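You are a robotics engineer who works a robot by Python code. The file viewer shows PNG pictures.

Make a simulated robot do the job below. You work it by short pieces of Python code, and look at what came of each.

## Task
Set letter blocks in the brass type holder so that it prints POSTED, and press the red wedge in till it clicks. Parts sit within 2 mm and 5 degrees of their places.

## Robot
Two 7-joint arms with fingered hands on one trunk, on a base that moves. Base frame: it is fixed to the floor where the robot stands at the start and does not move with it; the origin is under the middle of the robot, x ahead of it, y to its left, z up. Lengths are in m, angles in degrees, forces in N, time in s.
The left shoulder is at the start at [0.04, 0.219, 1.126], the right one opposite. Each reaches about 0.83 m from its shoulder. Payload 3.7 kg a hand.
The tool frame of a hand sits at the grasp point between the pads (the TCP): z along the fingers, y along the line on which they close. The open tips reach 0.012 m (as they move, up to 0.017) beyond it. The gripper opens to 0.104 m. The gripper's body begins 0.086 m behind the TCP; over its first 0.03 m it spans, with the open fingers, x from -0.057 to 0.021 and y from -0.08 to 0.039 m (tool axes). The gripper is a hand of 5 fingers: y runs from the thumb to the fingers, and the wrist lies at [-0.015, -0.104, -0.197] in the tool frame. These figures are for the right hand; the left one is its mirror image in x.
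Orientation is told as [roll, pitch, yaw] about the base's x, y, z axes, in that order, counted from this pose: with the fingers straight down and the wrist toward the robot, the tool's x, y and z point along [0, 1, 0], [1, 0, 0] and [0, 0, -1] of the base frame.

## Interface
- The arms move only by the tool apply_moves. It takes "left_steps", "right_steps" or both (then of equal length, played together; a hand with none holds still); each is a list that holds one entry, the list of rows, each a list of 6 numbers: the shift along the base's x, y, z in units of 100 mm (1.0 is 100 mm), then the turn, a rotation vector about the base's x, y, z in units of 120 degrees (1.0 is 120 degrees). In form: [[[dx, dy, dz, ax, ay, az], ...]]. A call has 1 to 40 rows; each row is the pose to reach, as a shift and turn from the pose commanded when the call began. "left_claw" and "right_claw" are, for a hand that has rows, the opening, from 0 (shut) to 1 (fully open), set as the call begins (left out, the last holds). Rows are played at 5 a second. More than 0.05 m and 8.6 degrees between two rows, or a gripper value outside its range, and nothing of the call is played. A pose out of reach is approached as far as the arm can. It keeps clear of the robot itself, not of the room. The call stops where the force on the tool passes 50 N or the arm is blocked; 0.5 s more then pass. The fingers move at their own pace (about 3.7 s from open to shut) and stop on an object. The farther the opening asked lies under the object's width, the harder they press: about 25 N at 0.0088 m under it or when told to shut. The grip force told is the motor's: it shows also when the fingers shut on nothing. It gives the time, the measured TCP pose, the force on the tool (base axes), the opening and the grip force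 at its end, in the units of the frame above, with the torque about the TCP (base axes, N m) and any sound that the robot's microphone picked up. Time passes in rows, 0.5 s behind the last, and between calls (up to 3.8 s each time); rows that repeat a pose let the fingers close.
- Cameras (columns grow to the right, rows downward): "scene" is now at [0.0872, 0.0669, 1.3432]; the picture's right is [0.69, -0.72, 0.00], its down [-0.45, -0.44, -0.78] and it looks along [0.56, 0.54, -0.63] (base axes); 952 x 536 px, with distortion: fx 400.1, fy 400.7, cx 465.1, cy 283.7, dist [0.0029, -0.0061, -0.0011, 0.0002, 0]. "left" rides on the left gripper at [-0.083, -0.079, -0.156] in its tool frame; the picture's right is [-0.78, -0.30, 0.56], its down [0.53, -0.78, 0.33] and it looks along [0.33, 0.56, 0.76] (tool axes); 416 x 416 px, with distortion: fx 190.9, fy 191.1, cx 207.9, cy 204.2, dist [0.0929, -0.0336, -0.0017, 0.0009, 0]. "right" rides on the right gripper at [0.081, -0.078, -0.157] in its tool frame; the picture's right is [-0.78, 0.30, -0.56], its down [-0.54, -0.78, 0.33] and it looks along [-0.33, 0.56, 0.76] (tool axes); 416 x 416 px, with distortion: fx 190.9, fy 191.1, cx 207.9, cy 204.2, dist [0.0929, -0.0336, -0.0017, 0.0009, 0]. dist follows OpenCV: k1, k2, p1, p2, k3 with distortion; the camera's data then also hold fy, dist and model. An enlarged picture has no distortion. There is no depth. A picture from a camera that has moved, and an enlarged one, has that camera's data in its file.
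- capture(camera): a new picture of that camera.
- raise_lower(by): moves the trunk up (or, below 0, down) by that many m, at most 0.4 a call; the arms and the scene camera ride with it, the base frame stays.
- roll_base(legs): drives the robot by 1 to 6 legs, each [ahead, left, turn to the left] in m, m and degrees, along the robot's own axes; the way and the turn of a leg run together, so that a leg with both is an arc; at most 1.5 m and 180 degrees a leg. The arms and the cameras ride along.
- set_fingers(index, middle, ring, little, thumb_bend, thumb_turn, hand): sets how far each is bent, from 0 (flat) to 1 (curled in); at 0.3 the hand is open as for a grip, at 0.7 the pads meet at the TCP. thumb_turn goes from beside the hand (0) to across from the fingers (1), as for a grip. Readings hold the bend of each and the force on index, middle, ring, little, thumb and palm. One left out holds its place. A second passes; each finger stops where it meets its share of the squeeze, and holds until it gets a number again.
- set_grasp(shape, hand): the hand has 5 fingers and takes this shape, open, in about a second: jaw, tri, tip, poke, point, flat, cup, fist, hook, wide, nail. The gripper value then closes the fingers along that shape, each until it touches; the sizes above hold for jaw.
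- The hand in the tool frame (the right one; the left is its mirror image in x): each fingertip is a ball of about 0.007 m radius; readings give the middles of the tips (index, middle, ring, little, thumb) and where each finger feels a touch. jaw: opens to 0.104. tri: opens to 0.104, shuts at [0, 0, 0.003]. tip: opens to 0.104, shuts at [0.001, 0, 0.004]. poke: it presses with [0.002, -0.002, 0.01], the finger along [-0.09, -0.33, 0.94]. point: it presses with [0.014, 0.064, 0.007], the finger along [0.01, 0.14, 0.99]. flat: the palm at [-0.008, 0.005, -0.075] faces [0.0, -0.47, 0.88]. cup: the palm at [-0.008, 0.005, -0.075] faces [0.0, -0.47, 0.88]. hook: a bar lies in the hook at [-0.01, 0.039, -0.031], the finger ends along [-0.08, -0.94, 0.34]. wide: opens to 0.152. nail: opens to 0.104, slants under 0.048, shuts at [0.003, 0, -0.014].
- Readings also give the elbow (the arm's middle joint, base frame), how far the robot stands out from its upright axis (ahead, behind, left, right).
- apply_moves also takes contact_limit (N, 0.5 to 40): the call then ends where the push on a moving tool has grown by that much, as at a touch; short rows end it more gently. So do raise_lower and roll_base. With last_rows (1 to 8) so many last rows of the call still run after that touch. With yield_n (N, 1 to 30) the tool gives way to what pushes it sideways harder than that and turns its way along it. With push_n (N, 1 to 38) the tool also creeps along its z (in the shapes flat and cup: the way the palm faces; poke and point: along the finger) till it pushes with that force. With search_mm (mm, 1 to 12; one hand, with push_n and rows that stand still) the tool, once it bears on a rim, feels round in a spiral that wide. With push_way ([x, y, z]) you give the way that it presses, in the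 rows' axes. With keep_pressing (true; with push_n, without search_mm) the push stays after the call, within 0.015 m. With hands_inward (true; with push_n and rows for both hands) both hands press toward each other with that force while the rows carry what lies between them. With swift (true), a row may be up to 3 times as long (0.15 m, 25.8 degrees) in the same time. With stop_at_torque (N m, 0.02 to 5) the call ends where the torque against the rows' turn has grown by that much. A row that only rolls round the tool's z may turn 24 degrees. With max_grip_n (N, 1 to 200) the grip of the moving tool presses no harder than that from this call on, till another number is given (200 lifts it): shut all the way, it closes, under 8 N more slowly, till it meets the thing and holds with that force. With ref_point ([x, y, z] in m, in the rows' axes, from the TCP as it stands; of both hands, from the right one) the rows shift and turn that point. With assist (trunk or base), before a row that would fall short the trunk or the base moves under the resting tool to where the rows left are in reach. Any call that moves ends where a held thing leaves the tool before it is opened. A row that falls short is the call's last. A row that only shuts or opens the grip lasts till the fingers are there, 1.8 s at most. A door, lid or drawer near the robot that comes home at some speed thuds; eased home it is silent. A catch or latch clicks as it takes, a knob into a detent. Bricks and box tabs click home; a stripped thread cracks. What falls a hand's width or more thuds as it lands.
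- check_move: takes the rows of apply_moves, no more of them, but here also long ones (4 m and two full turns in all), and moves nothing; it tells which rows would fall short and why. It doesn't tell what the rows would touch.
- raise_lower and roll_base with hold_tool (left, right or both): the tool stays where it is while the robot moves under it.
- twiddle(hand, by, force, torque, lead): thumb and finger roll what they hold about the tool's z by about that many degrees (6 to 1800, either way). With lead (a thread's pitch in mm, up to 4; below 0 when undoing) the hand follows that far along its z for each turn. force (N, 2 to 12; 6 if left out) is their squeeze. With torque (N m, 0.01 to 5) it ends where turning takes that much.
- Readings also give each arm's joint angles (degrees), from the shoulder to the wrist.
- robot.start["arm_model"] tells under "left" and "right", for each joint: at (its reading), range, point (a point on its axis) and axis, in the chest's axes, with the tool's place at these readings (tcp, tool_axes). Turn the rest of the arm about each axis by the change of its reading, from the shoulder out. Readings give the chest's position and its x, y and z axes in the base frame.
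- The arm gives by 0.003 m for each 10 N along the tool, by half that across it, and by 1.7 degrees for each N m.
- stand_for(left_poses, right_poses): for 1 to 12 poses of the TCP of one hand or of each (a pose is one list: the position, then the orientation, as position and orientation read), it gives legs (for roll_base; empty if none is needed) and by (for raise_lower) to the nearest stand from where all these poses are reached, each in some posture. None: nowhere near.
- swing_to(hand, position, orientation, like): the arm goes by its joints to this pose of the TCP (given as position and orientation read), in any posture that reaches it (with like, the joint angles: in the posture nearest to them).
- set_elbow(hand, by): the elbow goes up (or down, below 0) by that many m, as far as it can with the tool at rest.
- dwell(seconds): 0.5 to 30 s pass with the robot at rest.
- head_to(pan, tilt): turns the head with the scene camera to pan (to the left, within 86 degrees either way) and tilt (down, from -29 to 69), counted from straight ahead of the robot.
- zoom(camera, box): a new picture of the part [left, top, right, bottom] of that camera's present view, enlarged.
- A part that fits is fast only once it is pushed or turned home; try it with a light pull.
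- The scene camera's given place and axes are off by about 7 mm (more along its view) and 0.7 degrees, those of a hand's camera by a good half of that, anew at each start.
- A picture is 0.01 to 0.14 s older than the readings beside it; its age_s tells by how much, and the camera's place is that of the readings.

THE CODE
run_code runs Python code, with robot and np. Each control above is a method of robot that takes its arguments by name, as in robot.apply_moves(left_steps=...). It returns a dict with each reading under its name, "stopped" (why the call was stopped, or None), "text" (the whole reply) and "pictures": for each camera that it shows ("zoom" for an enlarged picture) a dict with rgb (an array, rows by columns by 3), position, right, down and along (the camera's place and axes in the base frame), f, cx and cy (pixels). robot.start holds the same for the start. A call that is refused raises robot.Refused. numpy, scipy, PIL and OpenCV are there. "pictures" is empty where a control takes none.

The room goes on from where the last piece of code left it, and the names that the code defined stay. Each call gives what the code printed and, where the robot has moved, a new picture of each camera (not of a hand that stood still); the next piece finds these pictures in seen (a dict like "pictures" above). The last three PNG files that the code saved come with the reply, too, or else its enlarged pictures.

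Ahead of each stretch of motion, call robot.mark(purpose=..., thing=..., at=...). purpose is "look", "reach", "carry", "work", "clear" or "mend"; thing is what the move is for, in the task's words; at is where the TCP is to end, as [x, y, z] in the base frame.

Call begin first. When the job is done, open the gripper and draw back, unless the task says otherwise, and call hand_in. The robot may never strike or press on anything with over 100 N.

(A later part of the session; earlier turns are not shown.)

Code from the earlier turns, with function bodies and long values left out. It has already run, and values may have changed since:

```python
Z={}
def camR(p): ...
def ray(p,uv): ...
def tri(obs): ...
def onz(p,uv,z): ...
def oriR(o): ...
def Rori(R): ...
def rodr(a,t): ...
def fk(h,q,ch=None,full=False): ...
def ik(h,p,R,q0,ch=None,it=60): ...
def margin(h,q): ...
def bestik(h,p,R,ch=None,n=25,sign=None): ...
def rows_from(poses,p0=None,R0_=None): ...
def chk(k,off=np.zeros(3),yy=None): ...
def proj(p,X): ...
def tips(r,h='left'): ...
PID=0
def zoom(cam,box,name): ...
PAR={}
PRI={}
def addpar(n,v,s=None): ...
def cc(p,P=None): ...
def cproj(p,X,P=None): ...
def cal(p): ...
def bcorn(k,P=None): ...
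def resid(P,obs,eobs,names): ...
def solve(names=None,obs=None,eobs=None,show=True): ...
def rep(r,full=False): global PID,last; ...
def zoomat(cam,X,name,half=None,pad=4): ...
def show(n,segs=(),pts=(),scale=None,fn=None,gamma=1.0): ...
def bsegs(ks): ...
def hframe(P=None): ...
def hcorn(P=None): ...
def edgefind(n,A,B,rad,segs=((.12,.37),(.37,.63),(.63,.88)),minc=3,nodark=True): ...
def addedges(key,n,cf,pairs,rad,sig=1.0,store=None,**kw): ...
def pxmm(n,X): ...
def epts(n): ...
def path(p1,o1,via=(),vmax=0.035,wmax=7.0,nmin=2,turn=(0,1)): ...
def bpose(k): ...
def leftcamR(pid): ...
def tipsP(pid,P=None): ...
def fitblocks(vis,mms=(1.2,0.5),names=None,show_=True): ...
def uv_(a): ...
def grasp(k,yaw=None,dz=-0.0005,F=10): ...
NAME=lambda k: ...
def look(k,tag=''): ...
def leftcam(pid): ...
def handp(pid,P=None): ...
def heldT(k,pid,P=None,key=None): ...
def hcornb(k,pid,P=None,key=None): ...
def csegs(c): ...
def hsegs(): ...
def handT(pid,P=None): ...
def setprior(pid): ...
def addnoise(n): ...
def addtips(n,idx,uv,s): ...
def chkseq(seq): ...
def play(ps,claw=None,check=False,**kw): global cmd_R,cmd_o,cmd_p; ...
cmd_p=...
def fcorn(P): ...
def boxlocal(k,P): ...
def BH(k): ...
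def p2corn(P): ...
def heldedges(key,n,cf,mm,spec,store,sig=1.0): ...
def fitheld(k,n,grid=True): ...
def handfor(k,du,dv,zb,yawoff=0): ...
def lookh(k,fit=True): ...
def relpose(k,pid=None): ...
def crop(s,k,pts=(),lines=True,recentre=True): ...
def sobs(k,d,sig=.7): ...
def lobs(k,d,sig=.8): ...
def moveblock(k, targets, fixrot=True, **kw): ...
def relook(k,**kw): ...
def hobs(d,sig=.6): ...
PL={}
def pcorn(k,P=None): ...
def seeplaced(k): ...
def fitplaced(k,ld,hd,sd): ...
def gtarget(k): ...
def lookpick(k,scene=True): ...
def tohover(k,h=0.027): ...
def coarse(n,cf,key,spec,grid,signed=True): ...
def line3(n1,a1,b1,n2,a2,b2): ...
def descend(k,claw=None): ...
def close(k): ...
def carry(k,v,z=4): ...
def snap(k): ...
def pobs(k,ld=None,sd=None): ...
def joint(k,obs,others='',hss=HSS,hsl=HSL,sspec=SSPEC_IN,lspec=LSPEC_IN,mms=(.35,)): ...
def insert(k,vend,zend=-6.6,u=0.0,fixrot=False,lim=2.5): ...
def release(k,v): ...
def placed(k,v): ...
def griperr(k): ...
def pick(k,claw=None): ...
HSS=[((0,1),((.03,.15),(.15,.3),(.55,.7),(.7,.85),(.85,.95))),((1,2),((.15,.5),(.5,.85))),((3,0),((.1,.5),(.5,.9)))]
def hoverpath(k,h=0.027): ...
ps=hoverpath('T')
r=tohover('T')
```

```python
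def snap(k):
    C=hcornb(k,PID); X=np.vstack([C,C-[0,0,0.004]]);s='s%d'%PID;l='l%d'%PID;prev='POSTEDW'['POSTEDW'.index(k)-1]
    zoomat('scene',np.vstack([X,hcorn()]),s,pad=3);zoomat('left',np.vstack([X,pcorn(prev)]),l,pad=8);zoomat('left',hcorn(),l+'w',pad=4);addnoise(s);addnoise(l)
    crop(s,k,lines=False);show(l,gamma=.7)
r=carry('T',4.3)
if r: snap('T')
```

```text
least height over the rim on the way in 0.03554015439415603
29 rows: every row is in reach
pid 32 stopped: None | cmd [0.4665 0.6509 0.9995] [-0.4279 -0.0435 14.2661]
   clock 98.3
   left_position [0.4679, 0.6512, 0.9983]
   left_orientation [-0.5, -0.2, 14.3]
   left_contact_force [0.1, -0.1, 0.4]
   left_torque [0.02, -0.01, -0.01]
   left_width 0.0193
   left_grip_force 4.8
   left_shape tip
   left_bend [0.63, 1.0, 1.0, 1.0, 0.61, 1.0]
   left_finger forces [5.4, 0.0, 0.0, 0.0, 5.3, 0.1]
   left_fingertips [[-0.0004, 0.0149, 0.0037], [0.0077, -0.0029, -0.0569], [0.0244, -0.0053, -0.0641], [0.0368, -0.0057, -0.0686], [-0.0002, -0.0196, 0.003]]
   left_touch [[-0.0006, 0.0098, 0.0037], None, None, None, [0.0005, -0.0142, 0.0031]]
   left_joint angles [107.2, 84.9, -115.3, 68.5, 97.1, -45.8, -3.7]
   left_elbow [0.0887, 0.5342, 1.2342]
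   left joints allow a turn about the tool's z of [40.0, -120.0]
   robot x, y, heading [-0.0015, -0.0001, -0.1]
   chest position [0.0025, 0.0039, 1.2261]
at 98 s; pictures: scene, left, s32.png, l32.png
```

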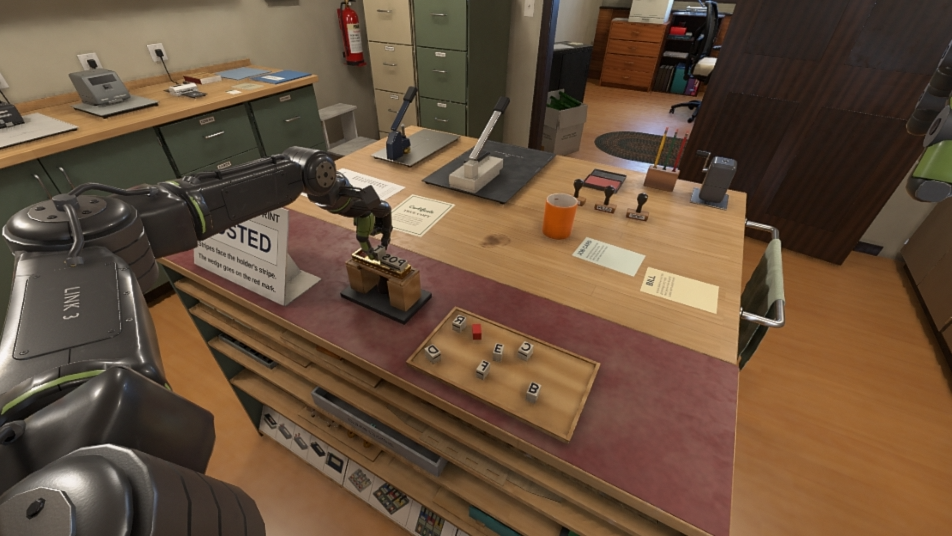

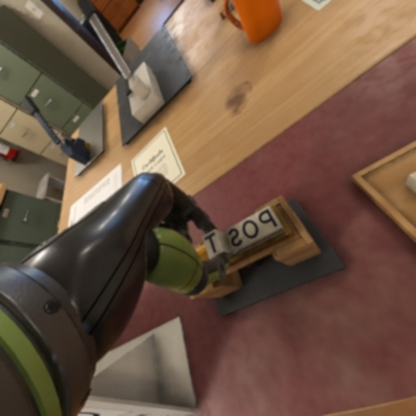

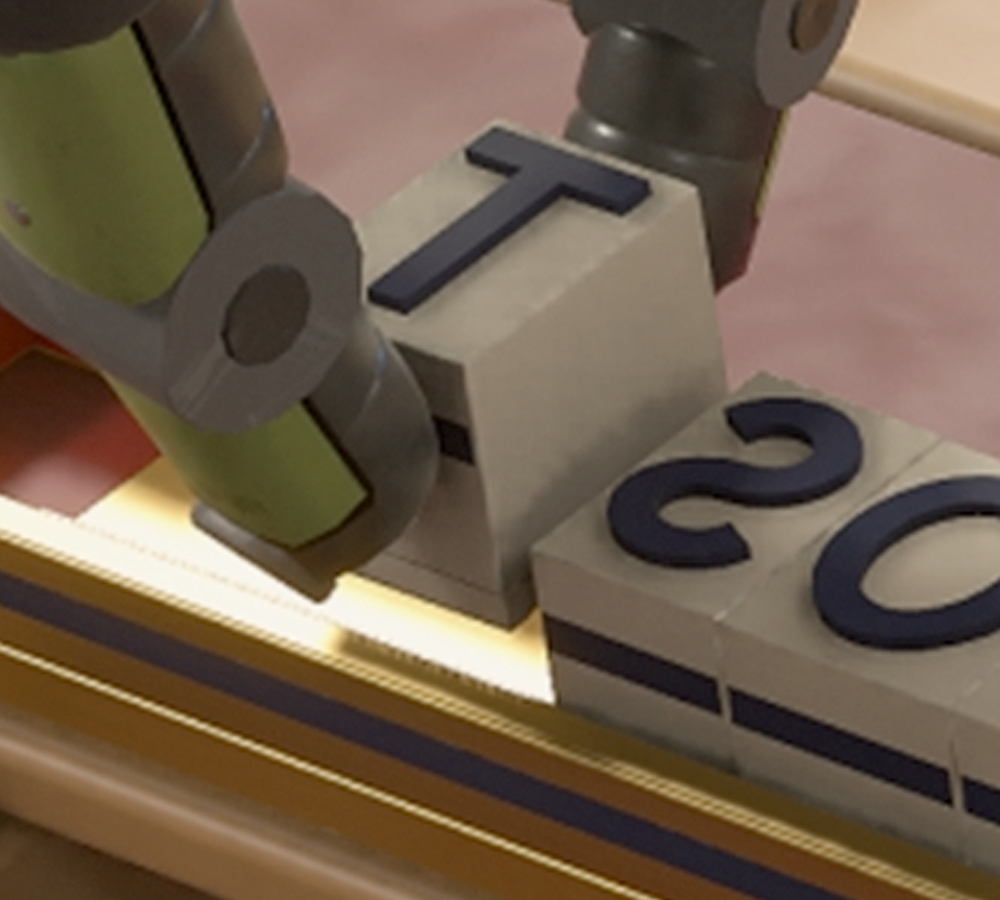

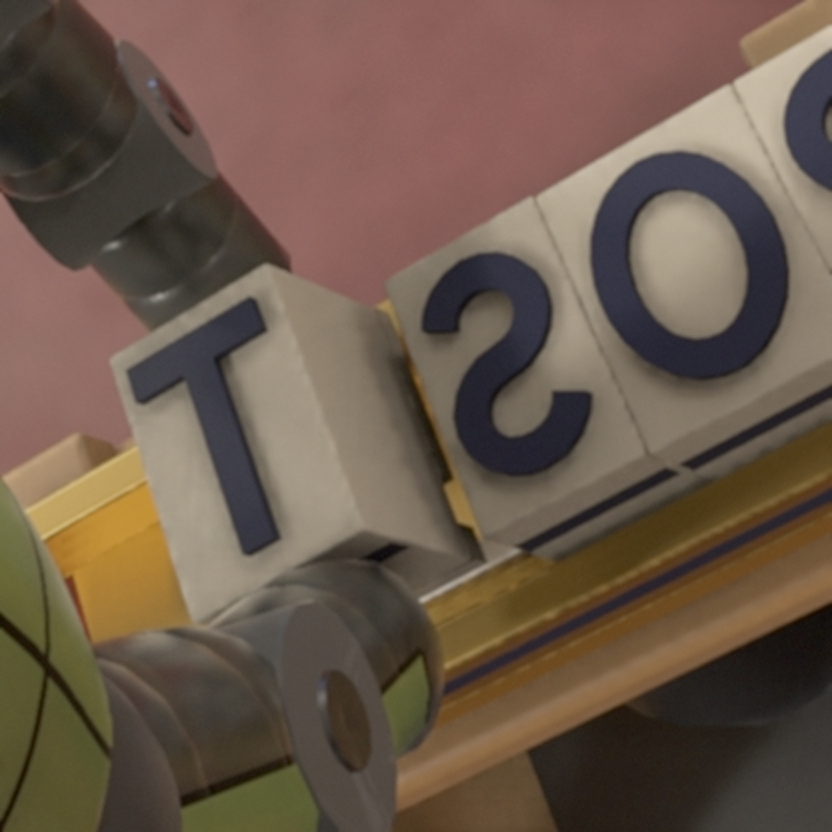

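```python
def placed(k,v): addpar('p_'+k,[0,v/1000,-0.0095,0,0,0],[.0003,.001,.0003,.003,.003,.01]);PL[k]=1
placed('S',-16.05)
ob=[sobs('T',{2:(497,119),3:(697,188),0:(464,363),4:(510,631)}),lobs('T',{3:(267,262),2:(110,360),0:(366,530),1:(193,624),4:(487,562)})]+pobs('S',{3:(533,194),2:(385,282),0:(647,453),1:(482,539)},{2:(761,370),3:(940,439),0:(721,620),1:(532,548)})
def hsl_for(v):
    t=(v+62.9)/125.8;return [((0,1),((t-.33,t-.25),(t-.25,t-.18),(t-.18,t-.1))),((3,2),((t+.2,t+.25),(t+.25,t+.3)))] if t<.69 else [((0,1),((t-.33,t-.25),(t-.25,t-.18),(t-.18,t-.1)))]
st=joint('T',ob,'S',hss=HSS,hsl=hsl_for(4.3))
```

```text
corners only [0.9772 3.7469 3.5344] [-0.4941 -0.2105  0.2044]
held [-2.3752 -0.5652  3.5645] [-0.0054  0.0102 -0.2674] rms 0.8940474832895188
bottom centre in holder mm [0.9068 3.733  3.4591] rot [-0.5129 -0.1285  0.1674] hand [0.4677 0.6507 0.9992] [-0.5083 -0.1356 14.3807] n [-0.9769 -0.3563  1.0809] [ 0.0853 -0.0738  0.034 ]
placed S [  0.201  -16.1059  -9.3191] [ 0.0107  0.0976 -0.0311]
at 98 s; pictures: s32.png, l32.png
```

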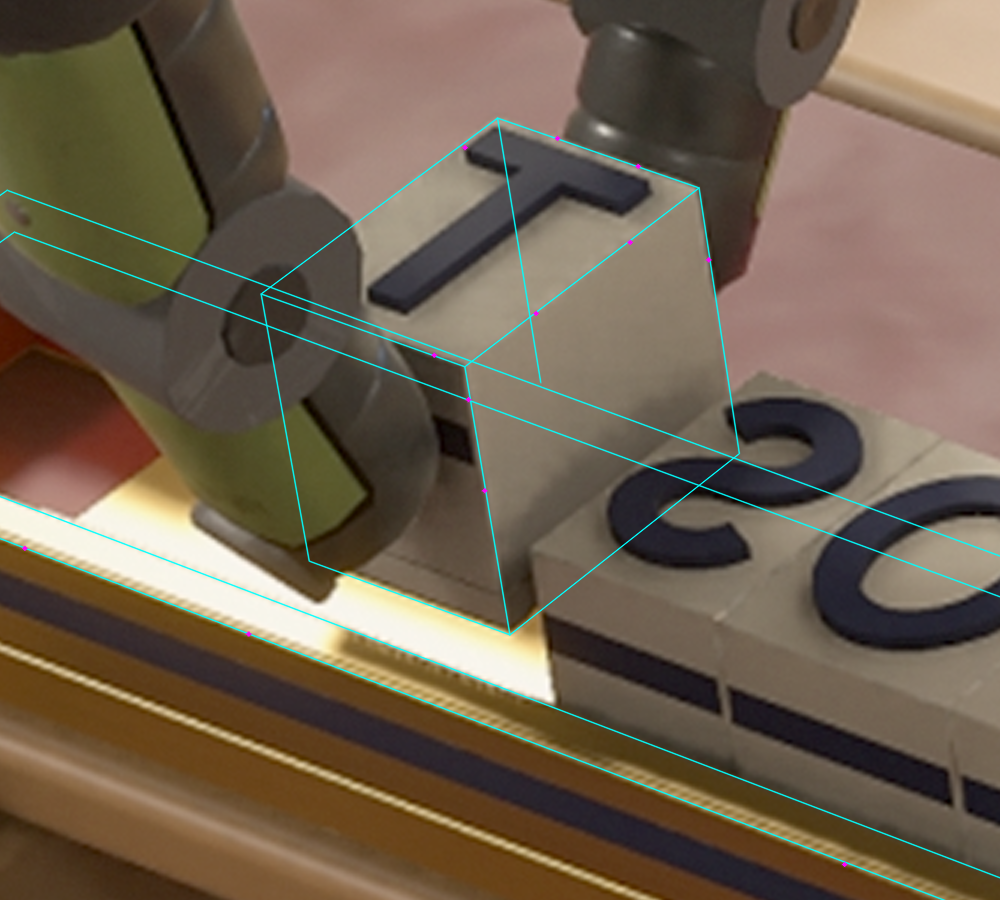

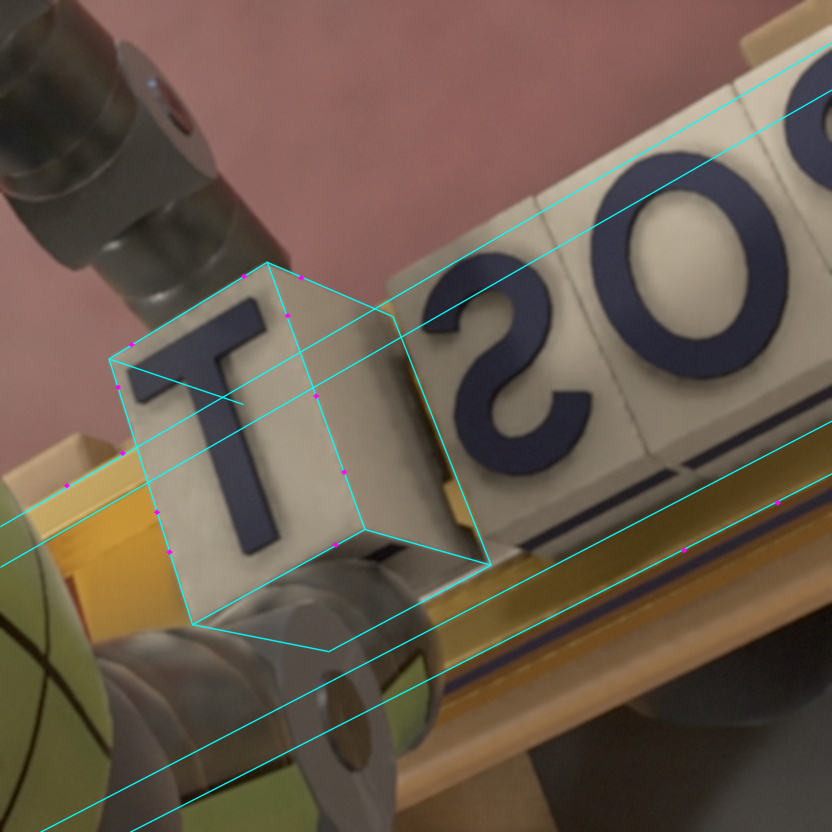

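```python
r=insert('T',-0.2,zend=-6.0,u=0.05)
snap('T')
```

```text
pid 33 stopped: None | cmd [0.4667 0.6469 0.99  ] [-0.4279 -0.0435 14.2661]
   clock 101.0
   left_position [0.4668, 0.6468, 0.9892]
   left_orientation [-0.5, -0.2, 14.3]
   left_contact_force [0.3, -0.6, 0.7]
   left_torque [0.01, 0.03, 0.0]
   left_width 0.0195
   left_grip_force 5.0
   left_shape tip
   left_bend [0.63, 1.0, 1.0, 1.0, 0.61, 1.0]
   left_finger forces [5.3, 0.0, 0.1, 0.1, 5.2, 0.1]
   left_fingertips [[-0.0004, 0.0149, 0.0037], [0.0077, -0.0029, -0.0569], [0.0244, -0.0053, -0.0641], [0.0368, -0.0057, -0.0686], [0.0012, -0.019, 0.0031]]
   left_touch [[0.0001, 0.0099, 0.0038], None, None, None, [0.0005, -0.0142, 0.0025]]
   left_joint angles [106.0, 84.9, -115.6, 69.3, 96.9, -44.2, -2.8]
   left_elbow [0.0866, 0.5338, 1.2321]
   left joints allow a turn about the tool's z of [40.0, -120.0]
   robot x, y, heading [-0.0015, -0.0001, -0.1]
   chest position [0.0024, 0.004, 1.2261]
at 101 s; pictures: scene, left, s33.png, l33.png
```

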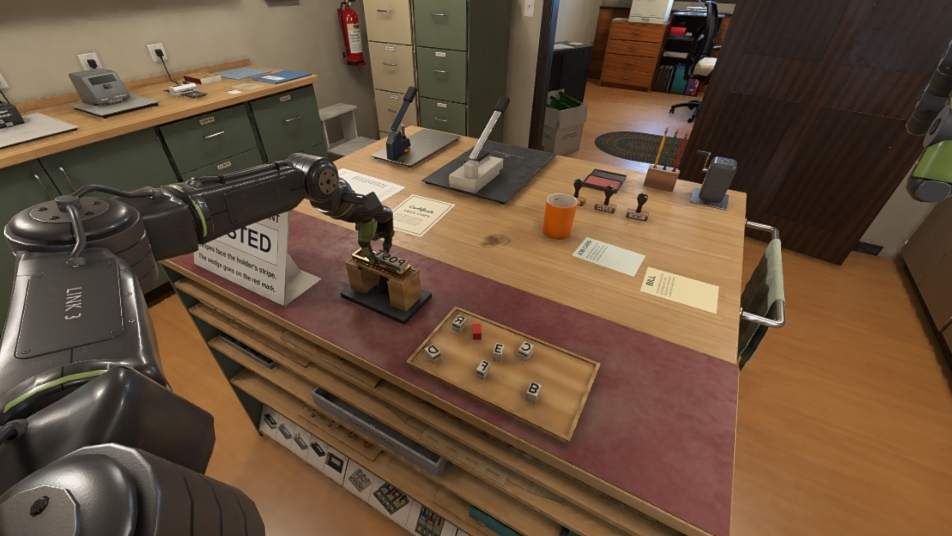

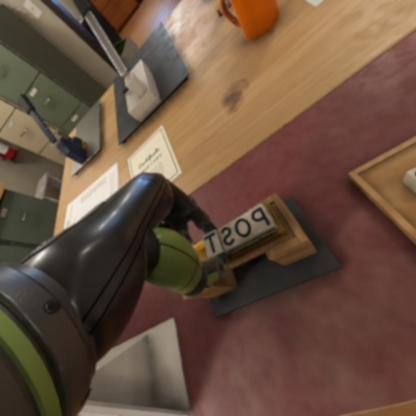

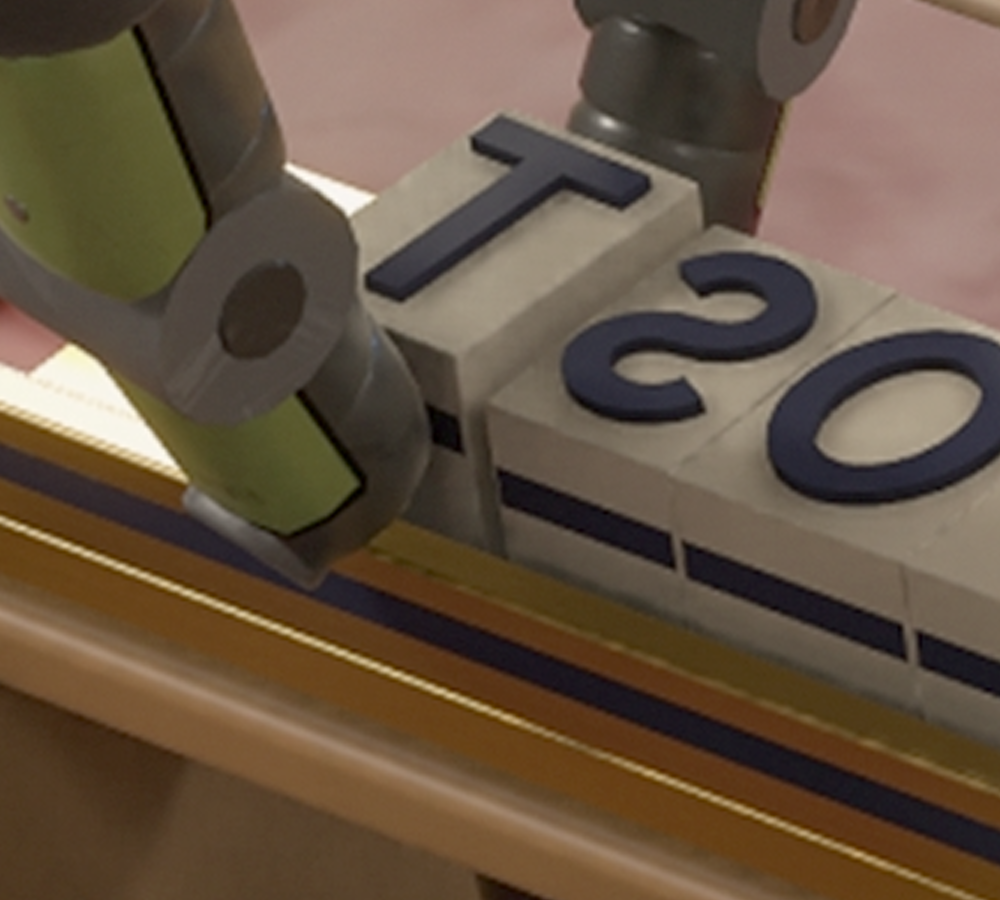

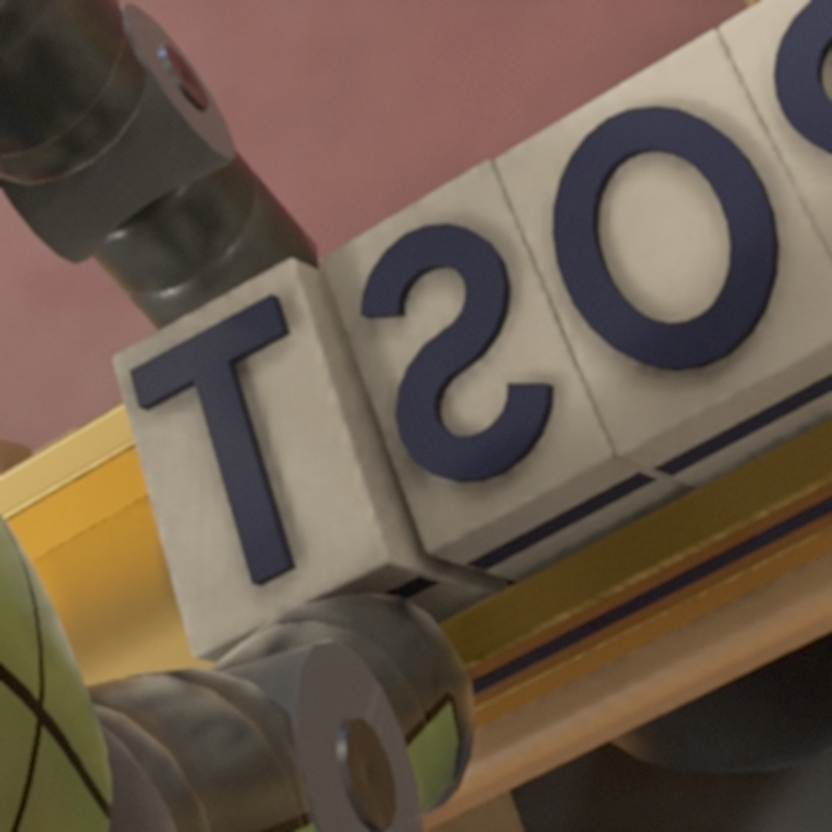

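```python
release('T',0.9)
ps=hoverpath('E');play(ps+[(gtarget('E')[0],ps[-1][1])],check='only')
```

```text
pid 34 stopped: None | cmd [0.4667 0.6469 0.99  ] [-0.4279 -0.0435 14.2661]
   clock 102.3
   left_position [0.467, 0.6468, 0.9892]
   left_orientation [-0.5, -0.2, 14.3]
   left_contact_force [0.7, 0.5, 0.7]
   left_mean force [0.22, -0.04, -0.15]
   left_torque [0.01, -0.03, 0.02]
   left_width 0.0405
   left_grip_force 0.1
   left_shape tip
   left_bend [0.54, 0.93, 0.96, 0.98, 0.54, 1.0]
   left_finger forces [0.0, 0.1, 0.1, 0.0, 0.1, 0.0]
   left_fingertips [[0.0007, 0.027, 0.0037], [0.0097, -0.0032, -0.0482], [0.0248, -0.0065, -0.056], [0.0366, -0.007, -0.0641], [-0.0001, -0.0276, 0.0024]]
   left_joint angles [105.9, 84.9, -115.6, 69.2, 97.0, -44.2, -2.9]
   left_elbow [0.0841, 0.5324, 1.2349]
   left joints allow a turn about the tool's z of [40.0, -120.0]
   robot x, y, heading [-0.0015, -0.0001, -0.1]
   chest position [0.0025, 0.0039, 1.2261]
36 rows: every row is in reach
at 102 s; pictures: scene, left, s34.png, l34.png
```

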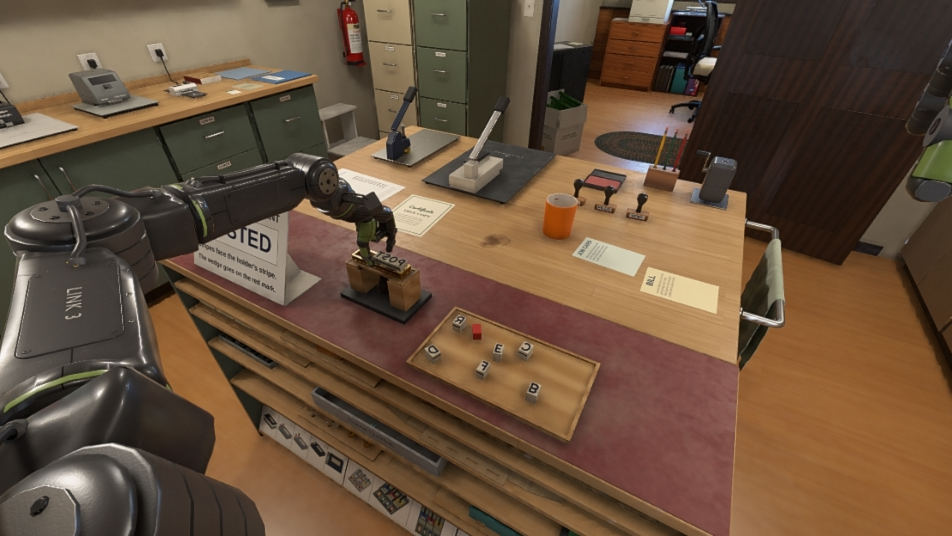

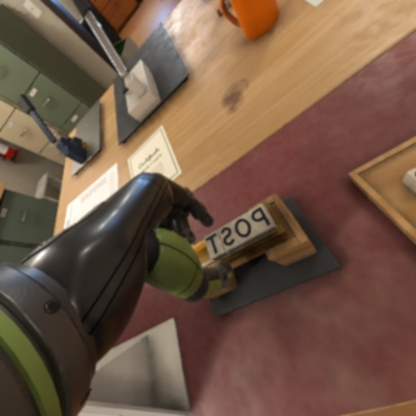

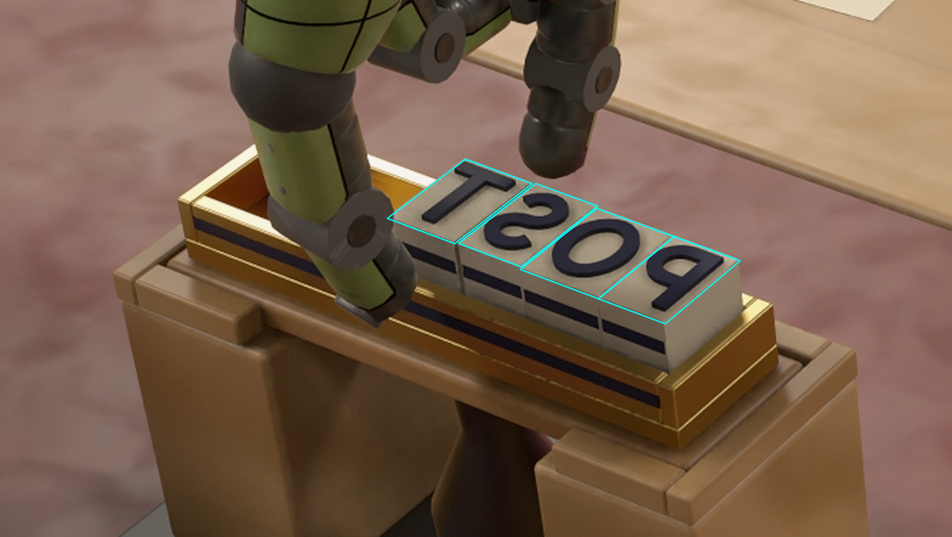

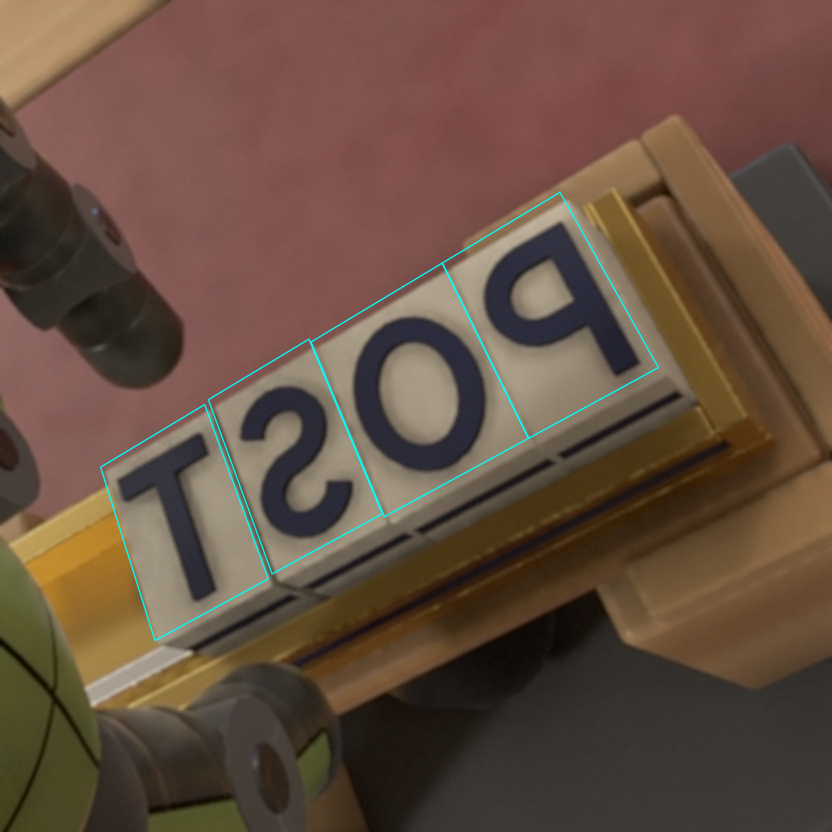

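```python
r=tohover('E')
if r: lookpick('E')
```

```text
35 rows: every row is in reach
pid 35 stopped: None | cmd [0.4997 0.3603 0.9338] [   0.        0.     -151.7573]
   clock 109.4
   left_position [0.501, 0.3609, 0.9333]
   left_orientation [0.1, -0.2, -151.6]
   left_contact_force [-0.1, -0.5, 0.4]
   left_torque [0.01, -0.02, 0.02]
   left_width 0.0406
   left_grip_force 0.1
   left_shape tip
   left_bend [0.54, 0.93, 0.95, 0.96, 0.54, 1.0]
   left_finger forces [0.1, 0.0, 0.0, 0.0, 0.0, 0.0]
   left_fingertips [[0.0007, 0.027, 0.0037], [0.0088, -0.0037, -0.0479], [0.0251, -0.0078, -0.055], [0.0353, -0.0077, -0.0622], [-0.0001, -0.0276, 0.0024]]
   left_joint angles [87.3, 34.2, -111.5, 37.2, 125.4, -106.8, -150.4]
   left_elbow [0.3108, 0.3829, 1.2082]
   left joints allow a turn about the tool's z of [30.0, -120.0]
   robot x, y, heading [-0.0015, -0.0001, -0.1]
   chest position [0.0043, 0.0015, 1.2261]
hand [0.4997 0.3602 0.934 ] [   0.1067   -0.1428 -151.6123] n [ 1.2056 -0.0232 -0.122 ] | from grasp u,v,z 0.06949072801999603 0.04323353950437731 27.174028886213343 yaw -151.7572504554829
at 109 s; pictures: scene, left, l35.png, s35.png
```

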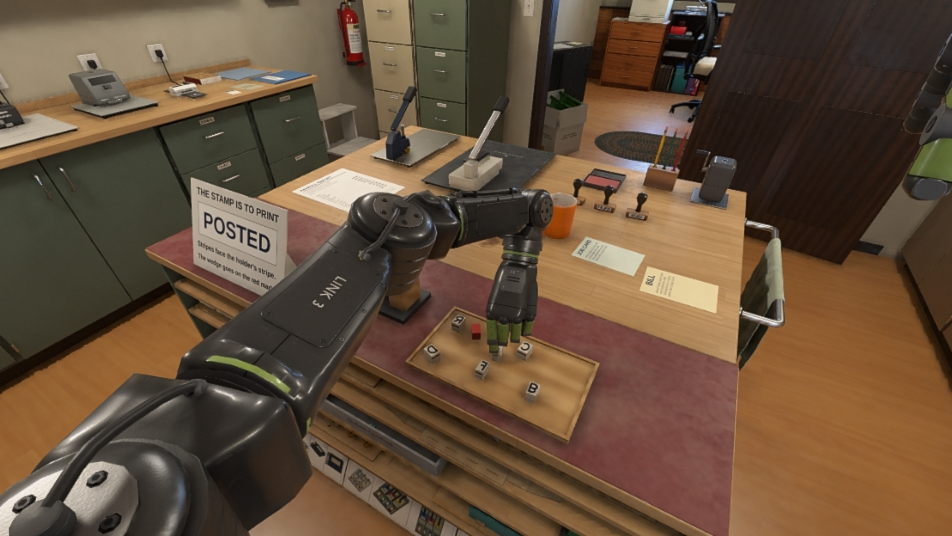

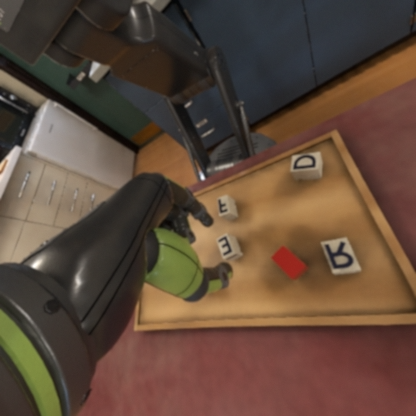

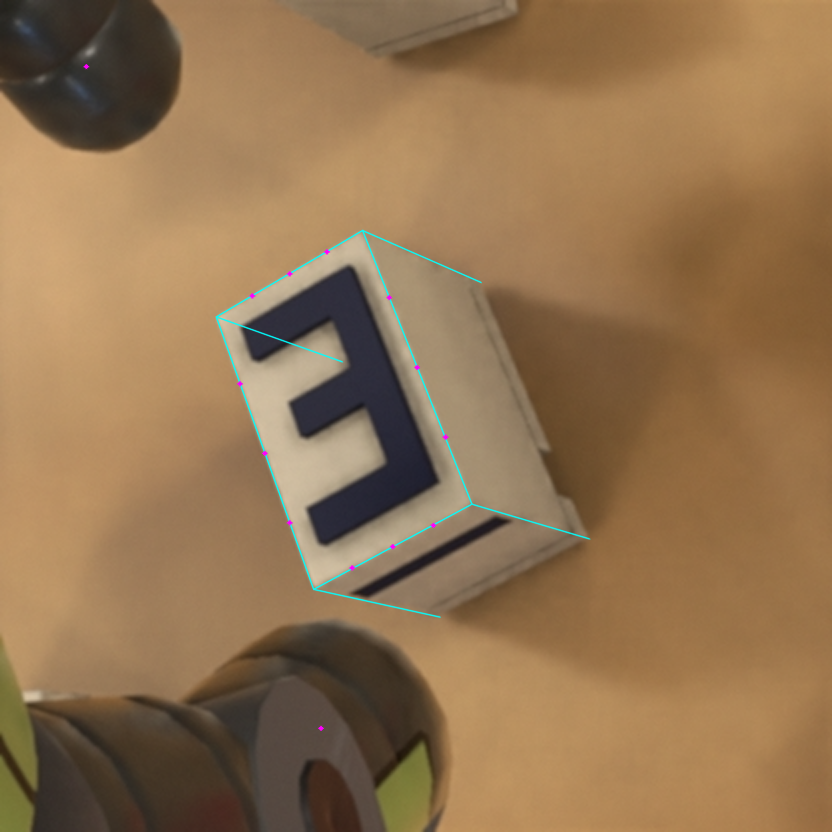

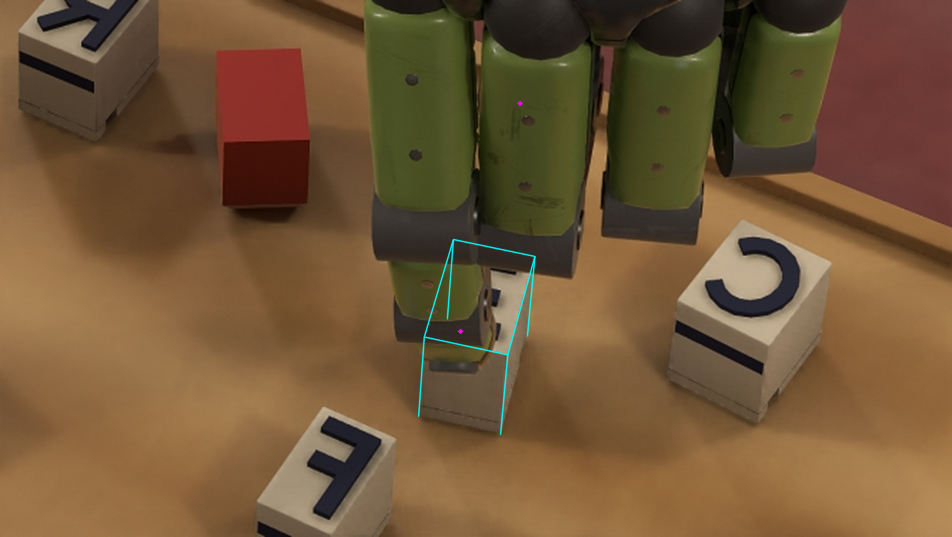

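```python
tg,a=gtarget('E');u,v=uv_(a)
Bc=np.array([onz(cal(Z['s35']),q,PAR['blk'][1]) for q in [(325,406),(396,439)]]);Bl=np.c_[(Bc-tg)@u,(Bc-tg)@v]*1000;print(Bl)
zoomat('left',bcorn('W'),'l35W',pad=8);show('l35W',gamma=.6)
if Bl[:,0].min()>44: pick('E')
elif Bl[:,0].min()>40: pick('E',0.345)
```

```text
[[ 32.3689 -20.7482]
 [ 36.1292  -7.3241]]
at 109 s; pictures: l35W.png
```

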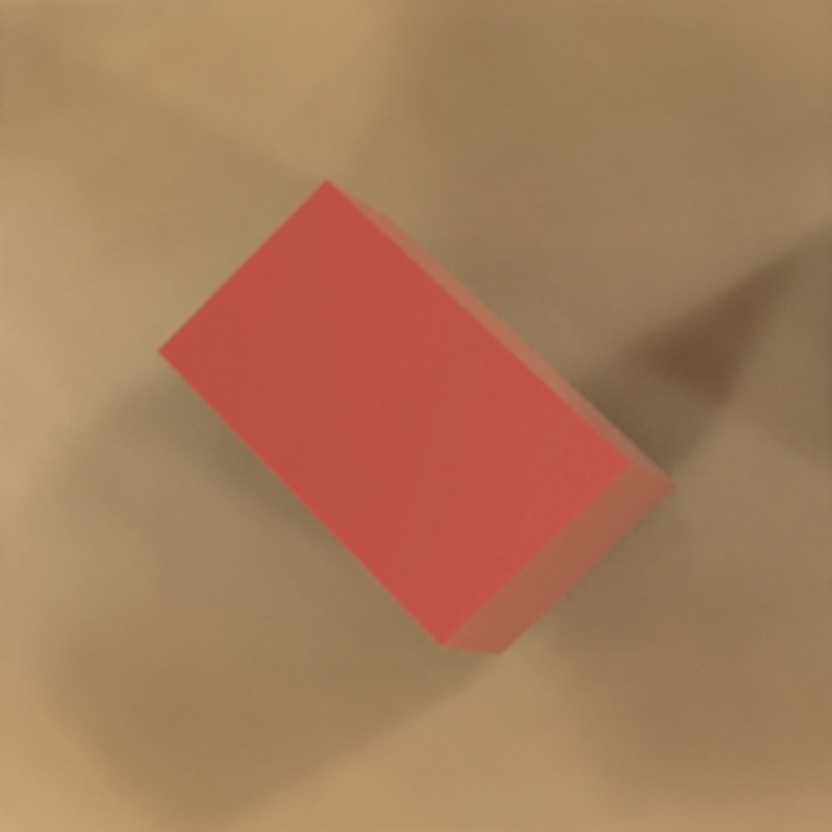

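```python
GU=-0.001
pick('E',0.33)
GU=-0.0003
```

```text
from grasp 0.769490728020053 0.04323353950439674 27.174028886213343
7 rows: every row is in reach
pid 36 stopped: None | cmd [0.5004 0.3607 0.9066] [   0.        0.     -151.7573]
   clock 111.6
   left_position [0.5003, 0.3602, 0.907]
   left_orientation [0.1, -0.1, -151.6]
   left_contact_force [-0.5, -0.3, 0.3]
   left_torque [0.02, 0.04, 0.0]
   left_width 0.0326
   left_grip_force 0.0
   left_shape tip
   left_bend [0.56, 0.93, 0.95, 0.96, 0.58, 1.0]
   left_finger forces [0.0, 0.1, 0.0, 0.0, 0.0, 0.0]
   left_fingertips [[-0.0007, 0.0239, 0.0049], [0.0088, -0.0037, -0.0479], [0.0254, -0.0073, -0.0562], [0.037, -0.0079, -0.0618], [-0.0002, -0.0245, 0.0032]]
   left_joint angles [83.6, 32.3, -110.6, 33.3, 124.4, -105.4, -152.8]
   left_elbow [0.3111, 0.3732, 1.1864]
   left joints allow a turn about the tool's z of [20.0, -120.0]
   robot x, y, heading [-0.0015, -0.0001, -0.1]
   chest position [0.0043, 0.0014, 1.2262]
hand [0.4997 0.3606 0.9068] [   0.1537   -0.0379 -151.6899] n [-0.3066  0.1142 -1.3518] | from grasp u,v,z 0.6185517644857651 -0.3237940638478368 0.0306822076435731 yaw -151.7572504554829
pid 37 stopped: None | cmd [0.5004 0.3607 0.9066] [   0.        0.     -151.7573]
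   clock 113.3
   left_position [0.5003, 0.3601, 0.907]
   left_orientation [0.1, -0.2, -151.7]
   left_contact_force [0.0, -0.3, 0.7]
   left_mean force [0.1, 0.01, 0.22]
   left_torque [0.0, -0.03, 0.01]
   left_width 0.0194
   left_grip_force 4.9
   left_shape tip
   left_bend [0.61, 0.98, 1.0, 1.0, 0.63, 1.0]
   left_finger forces [5.1, 0.0, 0.0, 0.0, 5.1, 0.1]
   left_fingertips [[0.0002, 0.0175, 0.0038], [0.0086, -0.0035, -0.055], [0.025, -0.0066, -0.0628], [0.0371, -0.0077, -0.0681], [0.0002, -0.0173, 0.0028]]
   left_touch [[0.0003, 0.013, 0.004], None, None, None, [-0.0001, -0.011, 0.0033]]
   left_joint angles [83.6, 32.3, -110.6, 33.3, 124.4, -105.4, -152.8]
   left_elbow [0.3111, 0.3732, 1.1864]
   left joints allow a turn about the tool's z of [20.0, -120.0]
   robot x, y, heading [-0.0015, -0.0001, -0.1]
   chest position [0.0042, 0.0015, 1.2262]
held E u,v,z mm [0.6942 0.5027 3.2249] rot deg [-0.5625 -0.1091 -0.7959] rms 1.0087994951150707
at 113 s; pictures: scene, left, l36.png, l37.png
```

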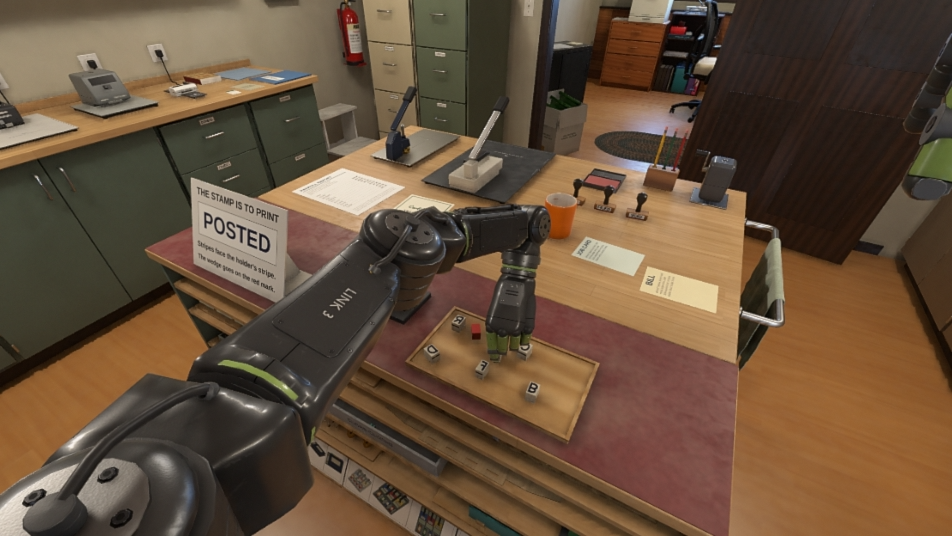

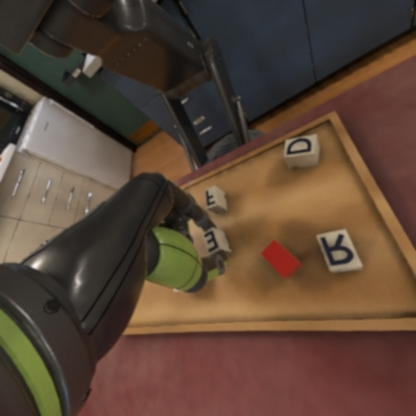

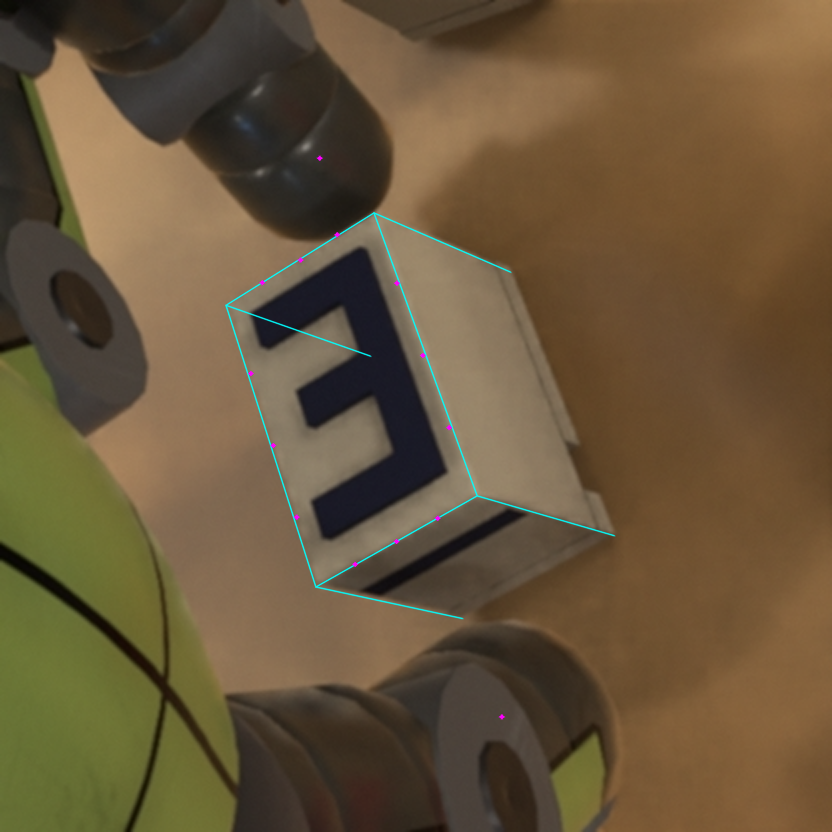

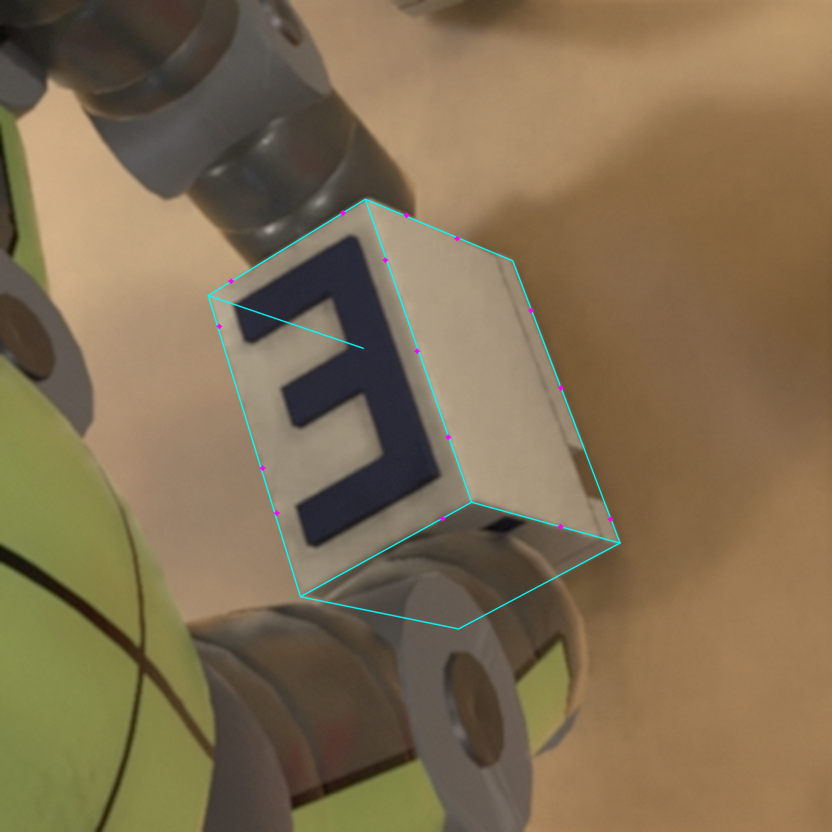

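```python
def carry(k,v,z=4,wmax=7.5,u=-0.6):
    PRI['h_'+k]=(PAR['h_'+k].copy(),np.array([.0005]*3+[.015]*3))
    t,o=handfor(k,u/1000,v/1000,z/1000)
    robot.mark(purpose='carry',thing=NAME(k),at=[float(x) for x in t-[0,0,(z+6.5)/1000]])
    t1=t+[0,0,0.016];mid=0.7*cmd_p+0.3*t;mid[2]=1.055
    ps=path(t1,o,via=[cmd_p+[0,0,0.07],mid,np.array([t[0],t[1],1.06])],turn=(.1,.88),vmax=0.027,wmax=wmax)
    ps=ps[:-1]+[(t+[0,0,d],o) for d in (0.014,0.008,0.003,0,0)]
    hc,hu,hv=hframe();cl=min(p[2]-0.018-hc[2] for p,_ in ps if -0.10<(p-hc)@hv<v/1000-0.003);print('least height over the rim on the way in',cl)
    assert cl>0.02
    return play(ps,check=True)
r=carry('E',20.8,wmax=8.45)
if r: snap('E')
```

```text
least height over the rim on the way in 0.035316409924027736
39 rows: every row is in reach
pid 38 stopped: None | cmd [0.4595 0.665  1.0001] [ 0.5632  0.1052 14.7417]
   clock 121.4
   left_position [0.4589, 0.6638, 0.9978]
   left_orientation [0.8, 0.2, 14.8]
   left_contact_force [-0.3, 0.2, 0.6]
   left_torque [-0.01, 0.0, 0.01]
   left_width 0.0197
   left_grip_force 5.0
   left_shape tip
   left_bend [0.61, 1.0, 1.0, 1.0, 0.63, 1.0]
   left_finger forces [5.0, 0.1, 0.1, 0.0, 4.9, 0.0]
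   left_fingertips [[0.0002, 0.0175, 0.0038], [0.0098, -0.0031, -0.0569], [0.0259, -0.0065, -0.0641], [0.0373, -0.0063, -0.0705], [0.0002, -0.0173, 0.0028]]
   left_touch [[0.0002, 0.0129, 0.0034], None, None, None, [0.0003, -0.011, 0.0026]]
   left_joint angles [104.0, 85.5, -110.8, 67.0, 96.1, -47.3, -5.5]
   left_elbow [0.0801, 0.5326, 1.2316]
   left joints allow a turn about the tool's z of [40.0, -120.0]
   robot x, y, heading [-0.0015, -0.0001, -0.1]
   chest position [0.0027, 0.0046, 1.2252]
at 121 s; pictures: scene, left, s38.png, l38.png
```

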